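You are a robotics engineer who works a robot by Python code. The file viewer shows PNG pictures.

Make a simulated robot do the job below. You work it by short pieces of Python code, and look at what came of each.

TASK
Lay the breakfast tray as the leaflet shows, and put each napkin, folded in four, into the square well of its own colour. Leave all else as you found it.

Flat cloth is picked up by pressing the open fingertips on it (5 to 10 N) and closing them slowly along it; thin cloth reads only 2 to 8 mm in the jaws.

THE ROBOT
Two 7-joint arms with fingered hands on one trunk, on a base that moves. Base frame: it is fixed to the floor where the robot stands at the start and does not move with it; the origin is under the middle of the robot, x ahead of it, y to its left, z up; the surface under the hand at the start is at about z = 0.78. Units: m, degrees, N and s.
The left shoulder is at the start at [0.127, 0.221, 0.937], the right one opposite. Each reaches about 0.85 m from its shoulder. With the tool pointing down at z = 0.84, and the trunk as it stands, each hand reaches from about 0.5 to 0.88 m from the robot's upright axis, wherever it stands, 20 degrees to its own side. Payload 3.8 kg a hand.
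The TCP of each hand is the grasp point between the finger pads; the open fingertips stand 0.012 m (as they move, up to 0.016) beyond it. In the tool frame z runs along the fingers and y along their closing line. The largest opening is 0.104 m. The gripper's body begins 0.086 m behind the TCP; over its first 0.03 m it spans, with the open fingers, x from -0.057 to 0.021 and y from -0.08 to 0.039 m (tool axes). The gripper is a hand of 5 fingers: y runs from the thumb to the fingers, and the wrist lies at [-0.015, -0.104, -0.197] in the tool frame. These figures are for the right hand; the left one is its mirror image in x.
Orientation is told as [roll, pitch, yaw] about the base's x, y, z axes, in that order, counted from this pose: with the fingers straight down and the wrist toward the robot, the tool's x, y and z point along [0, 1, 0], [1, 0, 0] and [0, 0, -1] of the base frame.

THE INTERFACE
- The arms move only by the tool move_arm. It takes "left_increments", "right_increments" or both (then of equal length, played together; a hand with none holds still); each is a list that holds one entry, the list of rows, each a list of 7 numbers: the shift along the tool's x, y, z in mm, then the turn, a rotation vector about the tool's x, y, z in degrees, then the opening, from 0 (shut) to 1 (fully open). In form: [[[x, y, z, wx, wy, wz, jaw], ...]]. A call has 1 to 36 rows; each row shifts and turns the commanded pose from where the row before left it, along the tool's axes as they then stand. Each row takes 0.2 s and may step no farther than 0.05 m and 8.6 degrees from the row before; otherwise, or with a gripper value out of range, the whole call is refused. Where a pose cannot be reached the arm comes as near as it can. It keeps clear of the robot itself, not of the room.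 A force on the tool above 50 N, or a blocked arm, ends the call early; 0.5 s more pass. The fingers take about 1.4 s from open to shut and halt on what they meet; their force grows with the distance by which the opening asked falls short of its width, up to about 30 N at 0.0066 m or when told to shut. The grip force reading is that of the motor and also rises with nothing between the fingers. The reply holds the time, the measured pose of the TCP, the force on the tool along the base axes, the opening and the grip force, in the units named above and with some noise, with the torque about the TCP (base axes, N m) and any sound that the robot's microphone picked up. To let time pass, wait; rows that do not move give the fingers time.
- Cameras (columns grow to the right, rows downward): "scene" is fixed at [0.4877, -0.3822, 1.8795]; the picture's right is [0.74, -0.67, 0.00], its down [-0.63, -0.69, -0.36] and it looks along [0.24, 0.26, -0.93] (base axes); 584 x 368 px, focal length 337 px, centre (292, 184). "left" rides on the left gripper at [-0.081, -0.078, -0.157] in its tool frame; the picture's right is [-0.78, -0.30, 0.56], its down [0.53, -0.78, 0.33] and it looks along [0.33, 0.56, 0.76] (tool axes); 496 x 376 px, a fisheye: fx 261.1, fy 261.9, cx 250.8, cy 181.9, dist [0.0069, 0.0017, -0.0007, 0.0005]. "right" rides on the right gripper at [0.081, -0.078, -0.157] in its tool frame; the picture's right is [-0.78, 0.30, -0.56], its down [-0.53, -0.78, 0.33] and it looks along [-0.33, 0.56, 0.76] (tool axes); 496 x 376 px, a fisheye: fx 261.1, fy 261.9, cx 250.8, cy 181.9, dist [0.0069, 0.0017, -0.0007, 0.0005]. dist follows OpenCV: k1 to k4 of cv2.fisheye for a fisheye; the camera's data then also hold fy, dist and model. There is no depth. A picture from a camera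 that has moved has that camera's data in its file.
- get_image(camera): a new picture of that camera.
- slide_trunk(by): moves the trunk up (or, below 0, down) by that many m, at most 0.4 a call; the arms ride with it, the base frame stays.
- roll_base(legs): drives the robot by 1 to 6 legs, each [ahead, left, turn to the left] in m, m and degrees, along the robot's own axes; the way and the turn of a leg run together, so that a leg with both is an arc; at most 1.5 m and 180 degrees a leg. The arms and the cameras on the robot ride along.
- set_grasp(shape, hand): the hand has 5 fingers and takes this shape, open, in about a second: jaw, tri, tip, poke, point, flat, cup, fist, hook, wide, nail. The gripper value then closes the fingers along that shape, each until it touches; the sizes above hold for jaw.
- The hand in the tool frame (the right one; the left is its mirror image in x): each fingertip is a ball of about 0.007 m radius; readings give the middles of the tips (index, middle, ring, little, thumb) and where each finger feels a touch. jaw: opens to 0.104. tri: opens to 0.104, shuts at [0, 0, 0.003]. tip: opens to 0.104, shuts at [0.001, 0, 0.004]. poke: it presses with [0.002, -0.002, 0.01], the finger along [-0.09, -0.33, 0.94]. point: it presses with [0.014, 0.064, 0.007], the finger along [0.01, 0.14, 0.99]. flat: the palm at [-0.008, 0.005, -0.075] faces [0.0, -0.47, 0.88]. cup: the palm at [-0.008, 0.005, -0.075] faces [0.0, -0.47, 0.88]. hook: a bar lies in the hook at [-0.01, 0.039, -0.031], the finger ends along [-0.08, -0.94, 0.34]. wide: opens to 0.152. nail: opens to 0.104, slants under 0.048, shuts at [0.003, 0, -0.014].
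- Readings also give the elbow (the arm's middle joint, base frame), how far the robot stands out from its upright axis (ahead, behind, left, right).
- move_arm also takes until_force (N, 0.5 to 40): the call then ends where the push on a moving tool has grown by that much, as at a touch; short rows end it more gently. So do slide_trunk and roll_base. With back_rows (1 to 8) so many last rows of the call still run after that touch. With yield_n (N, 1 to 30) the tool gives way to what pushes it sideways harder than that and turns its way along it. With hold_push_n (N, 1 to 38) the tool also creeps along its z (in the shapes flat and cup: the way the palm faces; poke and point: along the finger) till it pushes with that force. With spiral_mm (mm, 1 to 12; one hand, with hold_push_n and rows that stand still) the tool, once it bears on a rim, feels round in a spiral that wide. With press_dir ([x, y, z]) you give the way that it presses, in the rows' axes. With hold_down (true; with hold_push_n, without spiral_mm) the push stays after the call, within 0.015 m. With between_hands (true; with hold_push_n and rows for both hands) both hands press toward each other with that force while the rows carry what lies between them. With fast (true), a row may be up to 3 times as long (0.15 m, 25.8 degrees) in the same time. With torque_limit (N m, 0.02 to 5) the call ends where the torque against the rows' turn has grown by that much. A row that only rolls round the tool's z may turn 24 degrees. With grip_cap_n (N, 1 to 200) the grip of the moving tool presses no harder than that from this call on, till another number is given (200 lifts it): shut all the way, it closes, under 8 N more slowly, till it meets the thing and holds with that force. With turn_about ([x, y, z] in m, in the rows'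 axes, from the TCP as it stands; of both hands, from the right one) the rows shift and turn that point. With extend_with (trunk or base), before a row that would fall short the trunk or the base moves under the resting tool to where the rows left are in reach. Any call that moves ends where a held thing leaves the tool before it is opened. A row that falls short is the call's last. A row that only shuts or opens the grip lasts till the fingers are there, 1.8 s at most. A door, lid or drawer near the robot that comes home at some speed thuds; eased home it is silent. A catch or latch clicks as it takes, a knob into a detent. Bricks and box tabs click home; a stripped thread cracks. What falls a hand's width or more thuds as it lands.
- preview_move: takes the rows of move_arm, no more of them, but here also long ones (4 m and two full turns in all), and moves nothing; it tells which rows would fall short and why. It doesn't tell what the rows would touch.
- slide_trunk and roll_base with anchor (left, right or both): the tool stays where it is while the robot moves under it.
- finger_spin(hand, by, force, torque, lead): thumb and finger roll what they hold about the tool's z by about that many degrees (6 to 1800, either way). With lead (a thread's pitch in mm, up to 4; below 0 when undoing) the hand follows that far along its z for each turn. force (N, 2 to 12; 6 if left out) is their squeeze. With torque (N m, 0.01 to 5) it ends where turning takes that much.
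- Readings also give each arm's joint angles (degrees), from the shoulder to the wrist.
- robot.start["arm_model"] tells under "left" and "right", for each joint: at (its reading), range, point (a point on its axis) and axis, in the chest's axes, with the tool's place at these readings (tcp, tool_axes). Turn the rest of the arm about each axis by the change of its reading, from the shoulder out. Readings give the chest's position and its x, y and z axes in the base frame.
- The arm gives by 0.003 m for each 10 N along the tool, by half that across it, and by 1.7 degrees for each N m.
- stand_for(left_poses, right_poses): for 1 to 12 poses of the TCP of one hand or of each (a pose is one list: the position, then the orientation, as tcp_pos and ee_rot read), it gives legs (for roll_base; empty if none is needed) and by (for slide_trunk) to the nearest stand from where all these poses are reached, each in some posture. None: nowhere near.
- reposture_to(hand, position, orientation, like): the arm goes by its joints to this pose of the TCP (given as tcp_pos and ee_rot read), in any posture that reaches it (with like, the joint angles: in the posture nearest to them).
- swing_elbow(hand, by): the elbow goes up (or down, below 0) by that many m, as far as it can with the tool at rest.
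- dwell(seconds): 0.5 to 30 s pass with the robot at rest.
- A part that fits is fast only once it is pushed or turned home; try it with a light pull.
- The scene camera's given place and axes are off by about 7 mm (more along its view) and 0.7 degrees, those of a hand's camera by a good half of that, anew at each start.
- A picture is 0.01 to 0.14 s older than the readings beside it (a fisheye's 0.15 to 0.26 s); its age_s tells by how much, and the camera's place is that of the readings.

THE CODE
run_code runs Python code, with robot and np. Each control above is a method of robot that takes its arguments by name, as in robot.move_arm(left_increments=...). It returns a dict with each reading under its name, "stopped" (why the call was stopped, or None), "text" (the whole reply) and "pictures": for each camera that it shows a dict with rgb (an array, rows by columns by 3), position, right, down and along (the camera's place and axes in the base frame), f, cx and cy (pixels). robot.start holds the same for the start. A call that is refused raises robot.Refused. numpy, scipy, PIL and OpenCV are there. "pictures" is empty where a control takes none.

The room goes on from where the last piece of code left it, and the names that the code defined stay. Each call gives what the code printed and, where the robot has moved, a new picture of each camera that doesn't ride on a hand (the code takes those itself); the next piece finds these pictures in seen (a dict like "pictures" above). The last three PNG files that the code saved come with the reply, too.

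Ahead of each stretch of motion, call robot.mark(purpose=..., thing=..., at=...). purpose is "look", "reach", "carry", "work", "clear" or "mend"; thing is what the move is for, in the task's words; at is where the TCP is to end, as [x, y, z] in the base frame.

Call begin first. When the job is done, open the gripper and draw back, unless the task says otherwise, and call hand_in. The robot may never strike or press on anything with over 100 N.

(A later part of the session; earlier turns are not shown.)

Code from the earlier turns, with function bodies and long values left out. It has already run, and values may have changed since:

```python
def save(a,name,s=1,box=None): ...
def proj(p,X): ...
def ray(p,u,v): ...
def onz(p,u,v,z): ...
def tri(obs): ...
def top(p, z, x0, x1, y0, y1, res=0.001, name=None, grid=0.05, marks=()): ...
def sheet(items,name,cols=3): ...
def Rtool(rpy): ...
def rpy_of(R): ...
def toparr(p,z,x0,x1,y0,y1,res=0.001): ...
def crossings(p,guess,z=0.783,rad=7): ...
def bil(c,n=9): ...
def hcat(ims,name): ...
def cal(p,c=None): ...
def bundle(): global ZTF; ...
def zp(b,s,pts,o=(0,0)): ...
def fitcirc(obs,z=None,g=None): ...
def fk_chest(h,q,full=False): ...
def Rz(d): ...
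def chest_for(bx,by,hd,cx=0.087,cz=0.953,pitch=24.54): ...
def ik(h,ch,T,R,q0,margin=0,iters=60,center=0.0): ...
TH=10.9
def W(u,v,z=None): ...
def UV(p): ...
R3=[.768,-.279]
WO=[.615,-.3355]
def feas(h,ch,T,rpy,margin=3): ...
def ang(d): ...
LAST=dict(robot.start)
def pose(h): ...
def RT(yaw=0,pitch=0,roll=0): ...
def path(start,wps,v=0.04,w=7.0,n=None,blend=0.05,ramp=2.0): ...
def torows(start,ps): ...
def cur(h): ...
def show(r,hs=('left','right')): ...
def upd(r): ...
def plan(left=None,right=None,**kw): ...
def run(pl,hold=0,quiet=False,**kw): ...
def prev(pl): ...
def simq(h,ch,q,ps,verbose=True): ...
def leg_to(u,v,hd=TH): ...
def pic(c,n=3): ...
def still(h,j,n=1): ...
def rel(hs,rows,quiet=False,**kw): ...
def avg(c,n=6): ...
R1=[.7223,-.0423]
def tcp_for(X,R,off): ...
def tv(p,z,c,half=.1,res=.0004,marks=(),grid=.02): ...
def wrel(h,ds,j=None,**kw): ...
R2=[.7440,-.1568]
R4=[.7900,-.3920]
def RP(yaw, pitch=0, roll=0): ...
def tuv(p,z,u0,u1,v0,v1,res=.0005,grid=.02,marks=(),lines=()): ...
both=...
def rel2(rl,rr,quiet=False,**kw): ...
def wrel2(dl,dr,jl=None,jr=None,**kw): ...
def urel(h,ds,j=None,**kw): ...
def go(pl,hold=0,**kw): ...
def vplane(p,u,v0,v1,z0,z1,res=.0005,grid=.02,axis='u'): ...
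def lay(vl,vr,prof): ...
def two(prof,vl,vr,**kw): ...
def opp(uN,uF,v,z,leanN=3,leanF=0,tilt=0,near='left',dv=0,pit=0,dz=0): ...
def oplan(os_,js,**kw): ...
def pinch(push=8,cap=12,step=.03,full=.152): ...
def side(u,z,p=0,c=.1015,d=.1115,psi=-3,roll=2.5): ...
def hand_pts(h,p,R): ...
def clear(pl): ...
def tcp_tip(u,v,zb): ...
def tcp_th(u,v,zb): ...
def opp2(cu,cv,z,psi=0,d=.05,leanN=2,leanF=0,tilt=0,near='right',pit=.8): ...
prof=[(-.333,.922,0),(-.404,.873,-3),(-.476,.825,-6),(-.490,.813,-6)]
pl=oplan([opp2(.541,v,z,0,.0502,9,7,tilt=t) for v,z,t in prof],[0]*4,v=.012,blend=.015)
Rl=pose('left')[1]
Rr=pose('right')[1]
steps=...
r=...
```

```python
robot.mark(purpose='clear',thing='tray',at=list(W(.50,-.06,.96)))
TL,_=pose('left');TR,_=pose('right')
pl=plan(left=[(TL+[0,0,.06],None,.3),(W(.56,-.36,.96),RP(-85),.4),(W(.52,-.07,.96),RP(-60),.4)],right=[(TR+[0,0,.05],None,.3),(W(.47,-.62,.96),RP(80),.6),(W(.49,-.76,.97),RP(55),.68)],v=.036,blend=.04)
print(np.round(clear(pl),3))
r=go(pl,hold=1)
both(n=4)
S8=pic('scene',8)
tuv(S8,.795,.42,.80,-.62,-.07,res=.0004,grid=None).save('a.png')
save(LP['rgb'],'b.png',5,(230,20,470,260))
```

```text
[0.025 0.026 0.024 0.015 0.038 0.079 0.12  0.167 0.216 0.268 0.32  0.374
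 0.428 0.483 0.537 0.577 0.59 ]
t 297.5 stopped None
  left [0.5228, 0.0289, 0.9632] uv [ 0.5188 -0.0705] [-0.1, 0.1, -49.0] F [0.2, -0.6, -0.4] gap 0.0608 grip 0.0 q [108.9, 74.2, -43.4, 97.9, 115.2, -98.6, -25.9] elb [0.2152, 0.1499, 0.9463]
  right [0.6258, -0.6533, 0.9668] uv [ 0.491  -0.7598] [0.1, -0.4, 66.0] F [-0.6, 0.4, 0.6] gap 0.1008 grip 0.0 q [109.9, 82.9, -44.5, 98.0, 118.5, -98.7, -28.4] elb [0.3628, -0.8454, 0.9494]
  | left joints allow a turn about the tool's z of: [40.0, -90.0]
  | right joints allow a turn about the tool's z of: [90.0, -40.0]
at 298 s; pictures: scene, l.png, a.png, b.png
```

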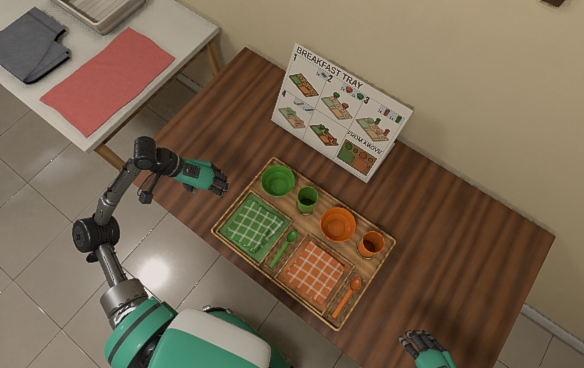

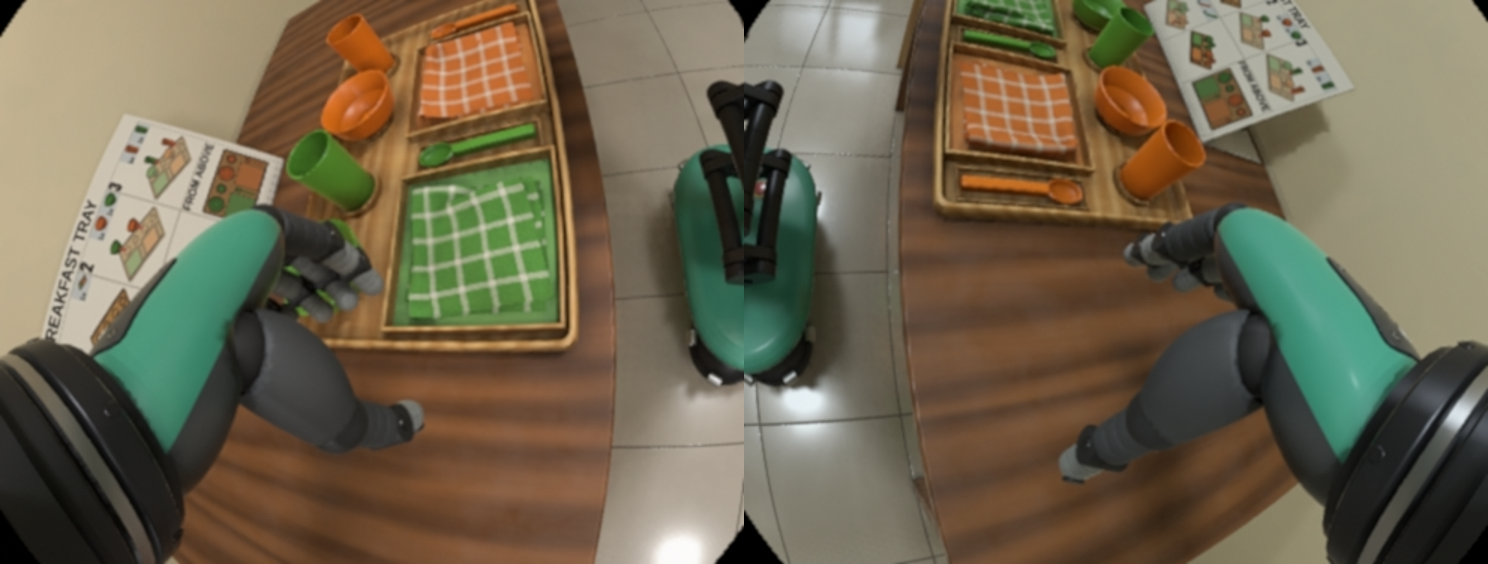

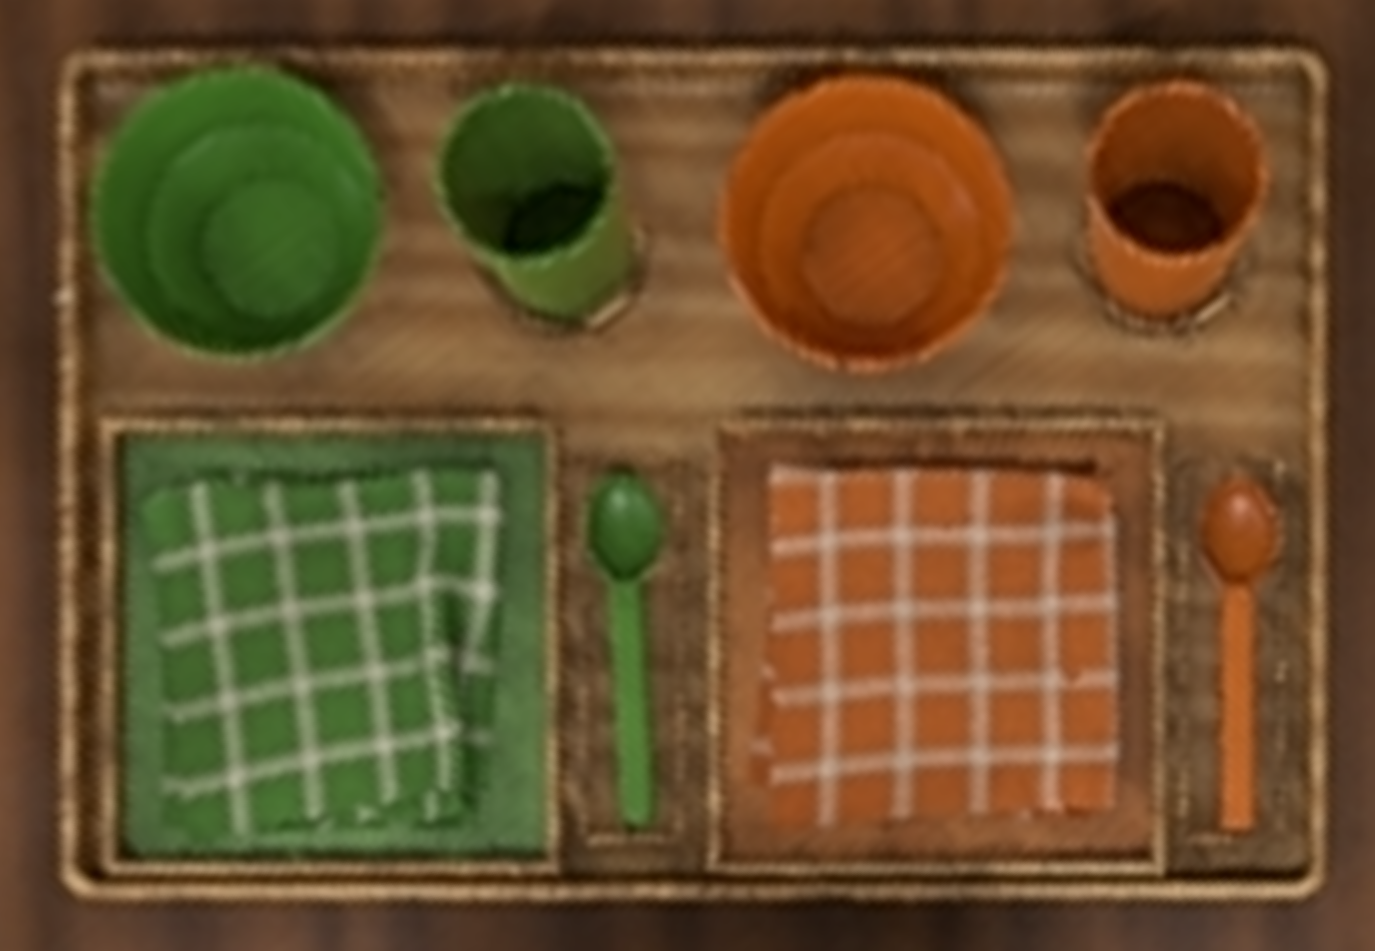

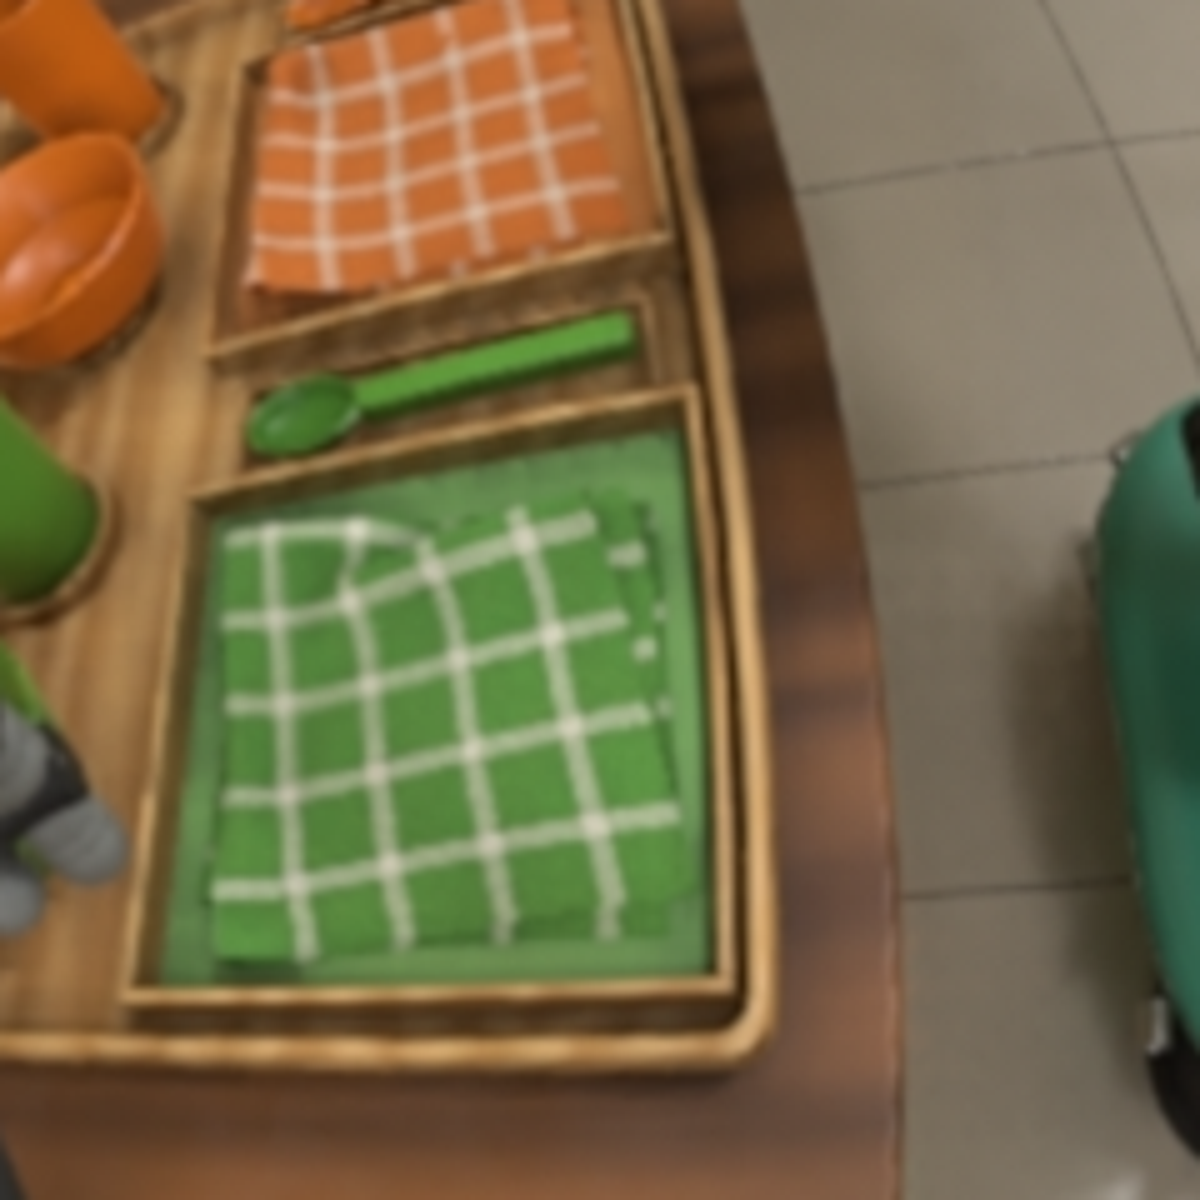

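```python
Lc=cal(LP);Sc=cal(S8);Rc=cal(RP_)
def s_from_top(x,y): return proj(Sc,W(.80-y*.0004,-.07-x*.0004,.795))
def l_from(x,y): return (230+x/5-.5,20+y/5-.5)
pairs=[((209,553),(295,885)),((281,537),(290,795)),((353,527),(284,708)),((426,517),(277,617)),((488,514),(270,535)),((220,629),(390,865)),((293,610),(378,775)),((363,599),(368,686)),((428,582),(349,600)),((484,589),(357,530)),((229,704),(493,845)),((302,686),(474,751)),((375,674),(457,659)),((437,655),(432,571)),((237,778),(595,824)),((310,757),(573,724)),((383,746),(552,634)),((446,735),(524,540)),((143,498),(218,958))]
for a,b in pairs:
    X,e=tri([(Sc,*s_from_top(*a)),(Lc,*l_from(*b))]); print(np.round([*UV(X),X[2]],3),end=' ')
print()
ims=[]
for p in(S8,LP,RP_):
    ims.append(top(cal(p),.8375,.65,.85,-.36,.04,.0008,marks=[(*R1,.057),(*R3,.057)],grid=None))
hcat(ims,'a.png')
hcat([top(cal(p),.8865,.68,.86,-.46,-.09,.0008,marks=[(*R2,.033),(*R4,.033)],grid=None) for p in(S8,LP,RP_)],'b.png')
save(RP_['rgb'],'c.png',5,(115,0,335,165))
```

```text
[ 0.581 -0.151  0.789] [ 0.587 -0.18   0.788] [ 0.591 -0.209  0.789] [ 0.594 -0.24   0.794] [ 0.594 -0.266  0.802] [ 0.551 -0.155  0.789] [ 0.558 -0.185  0.786] [ 0.562 -0.213  0.789] [ 0.568 -0.241  0.795] [ 0.564 -0.264  0.798] [ 0.52  -0.159  0.788] [ 0.527 -0.189  0.787] [ 0.532 -0.218  0.789] [ 0.539 -0.245  0.797] [ 0.49  -0.163  0.789] [ 0.498 -0.193  0.789] [ 0.503 -0.222  0.79 ] [ 0.507 -0.249  0.8  ] [ 0.601 -0.127  0.796]
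at 298 s; pictures: a.png, b.png, c.png
```

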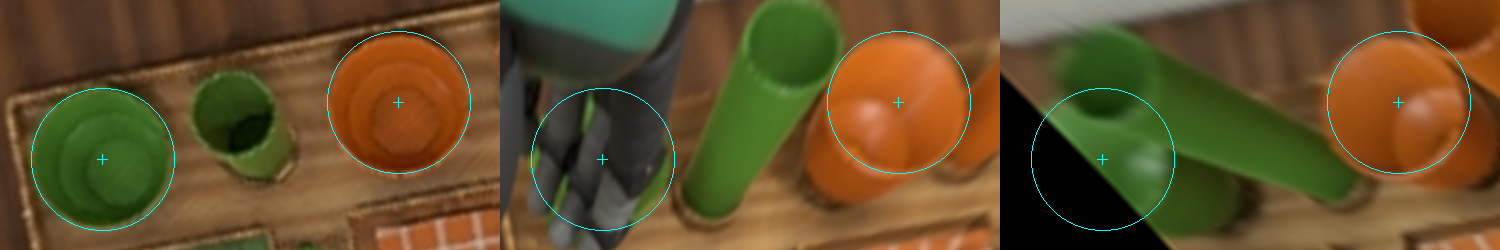

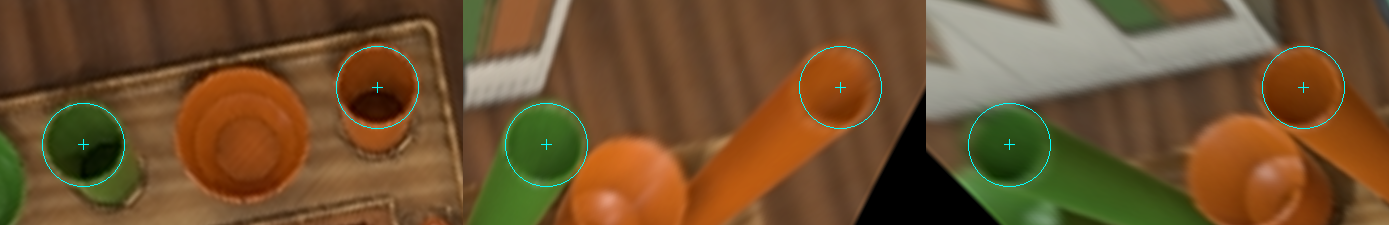

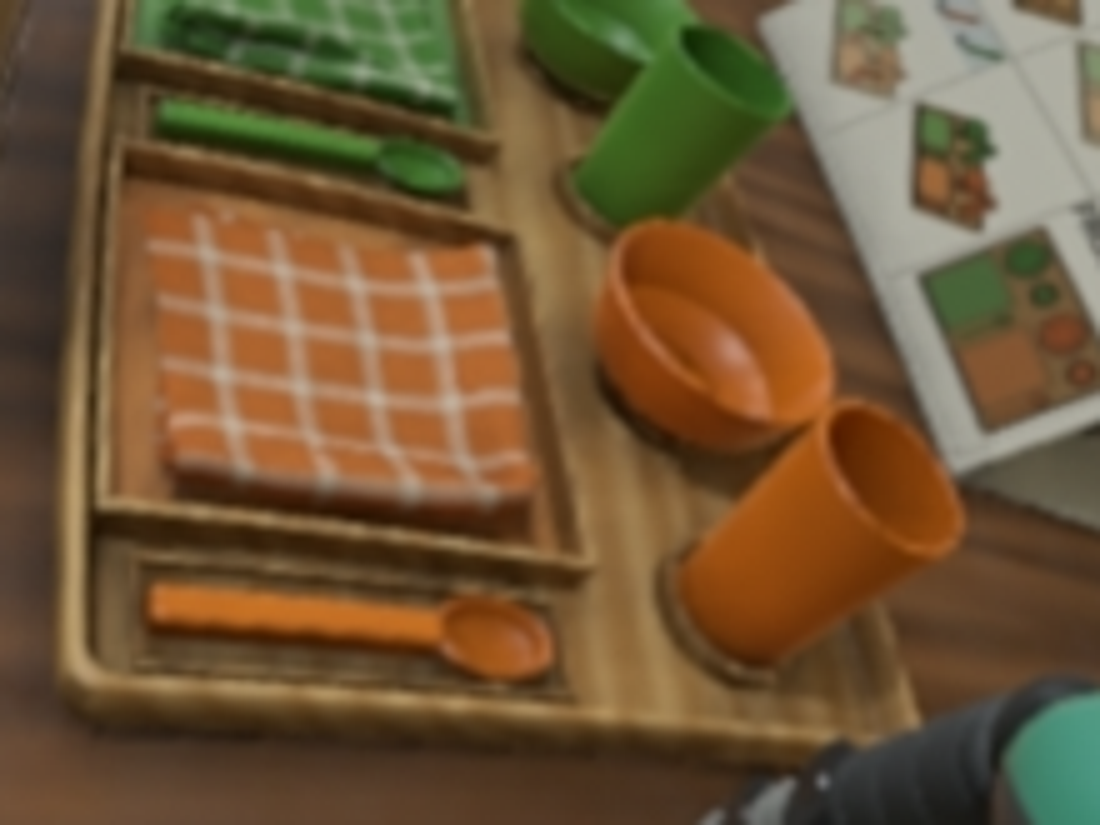

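Request:
hand_in()

```text
Handed in.
```

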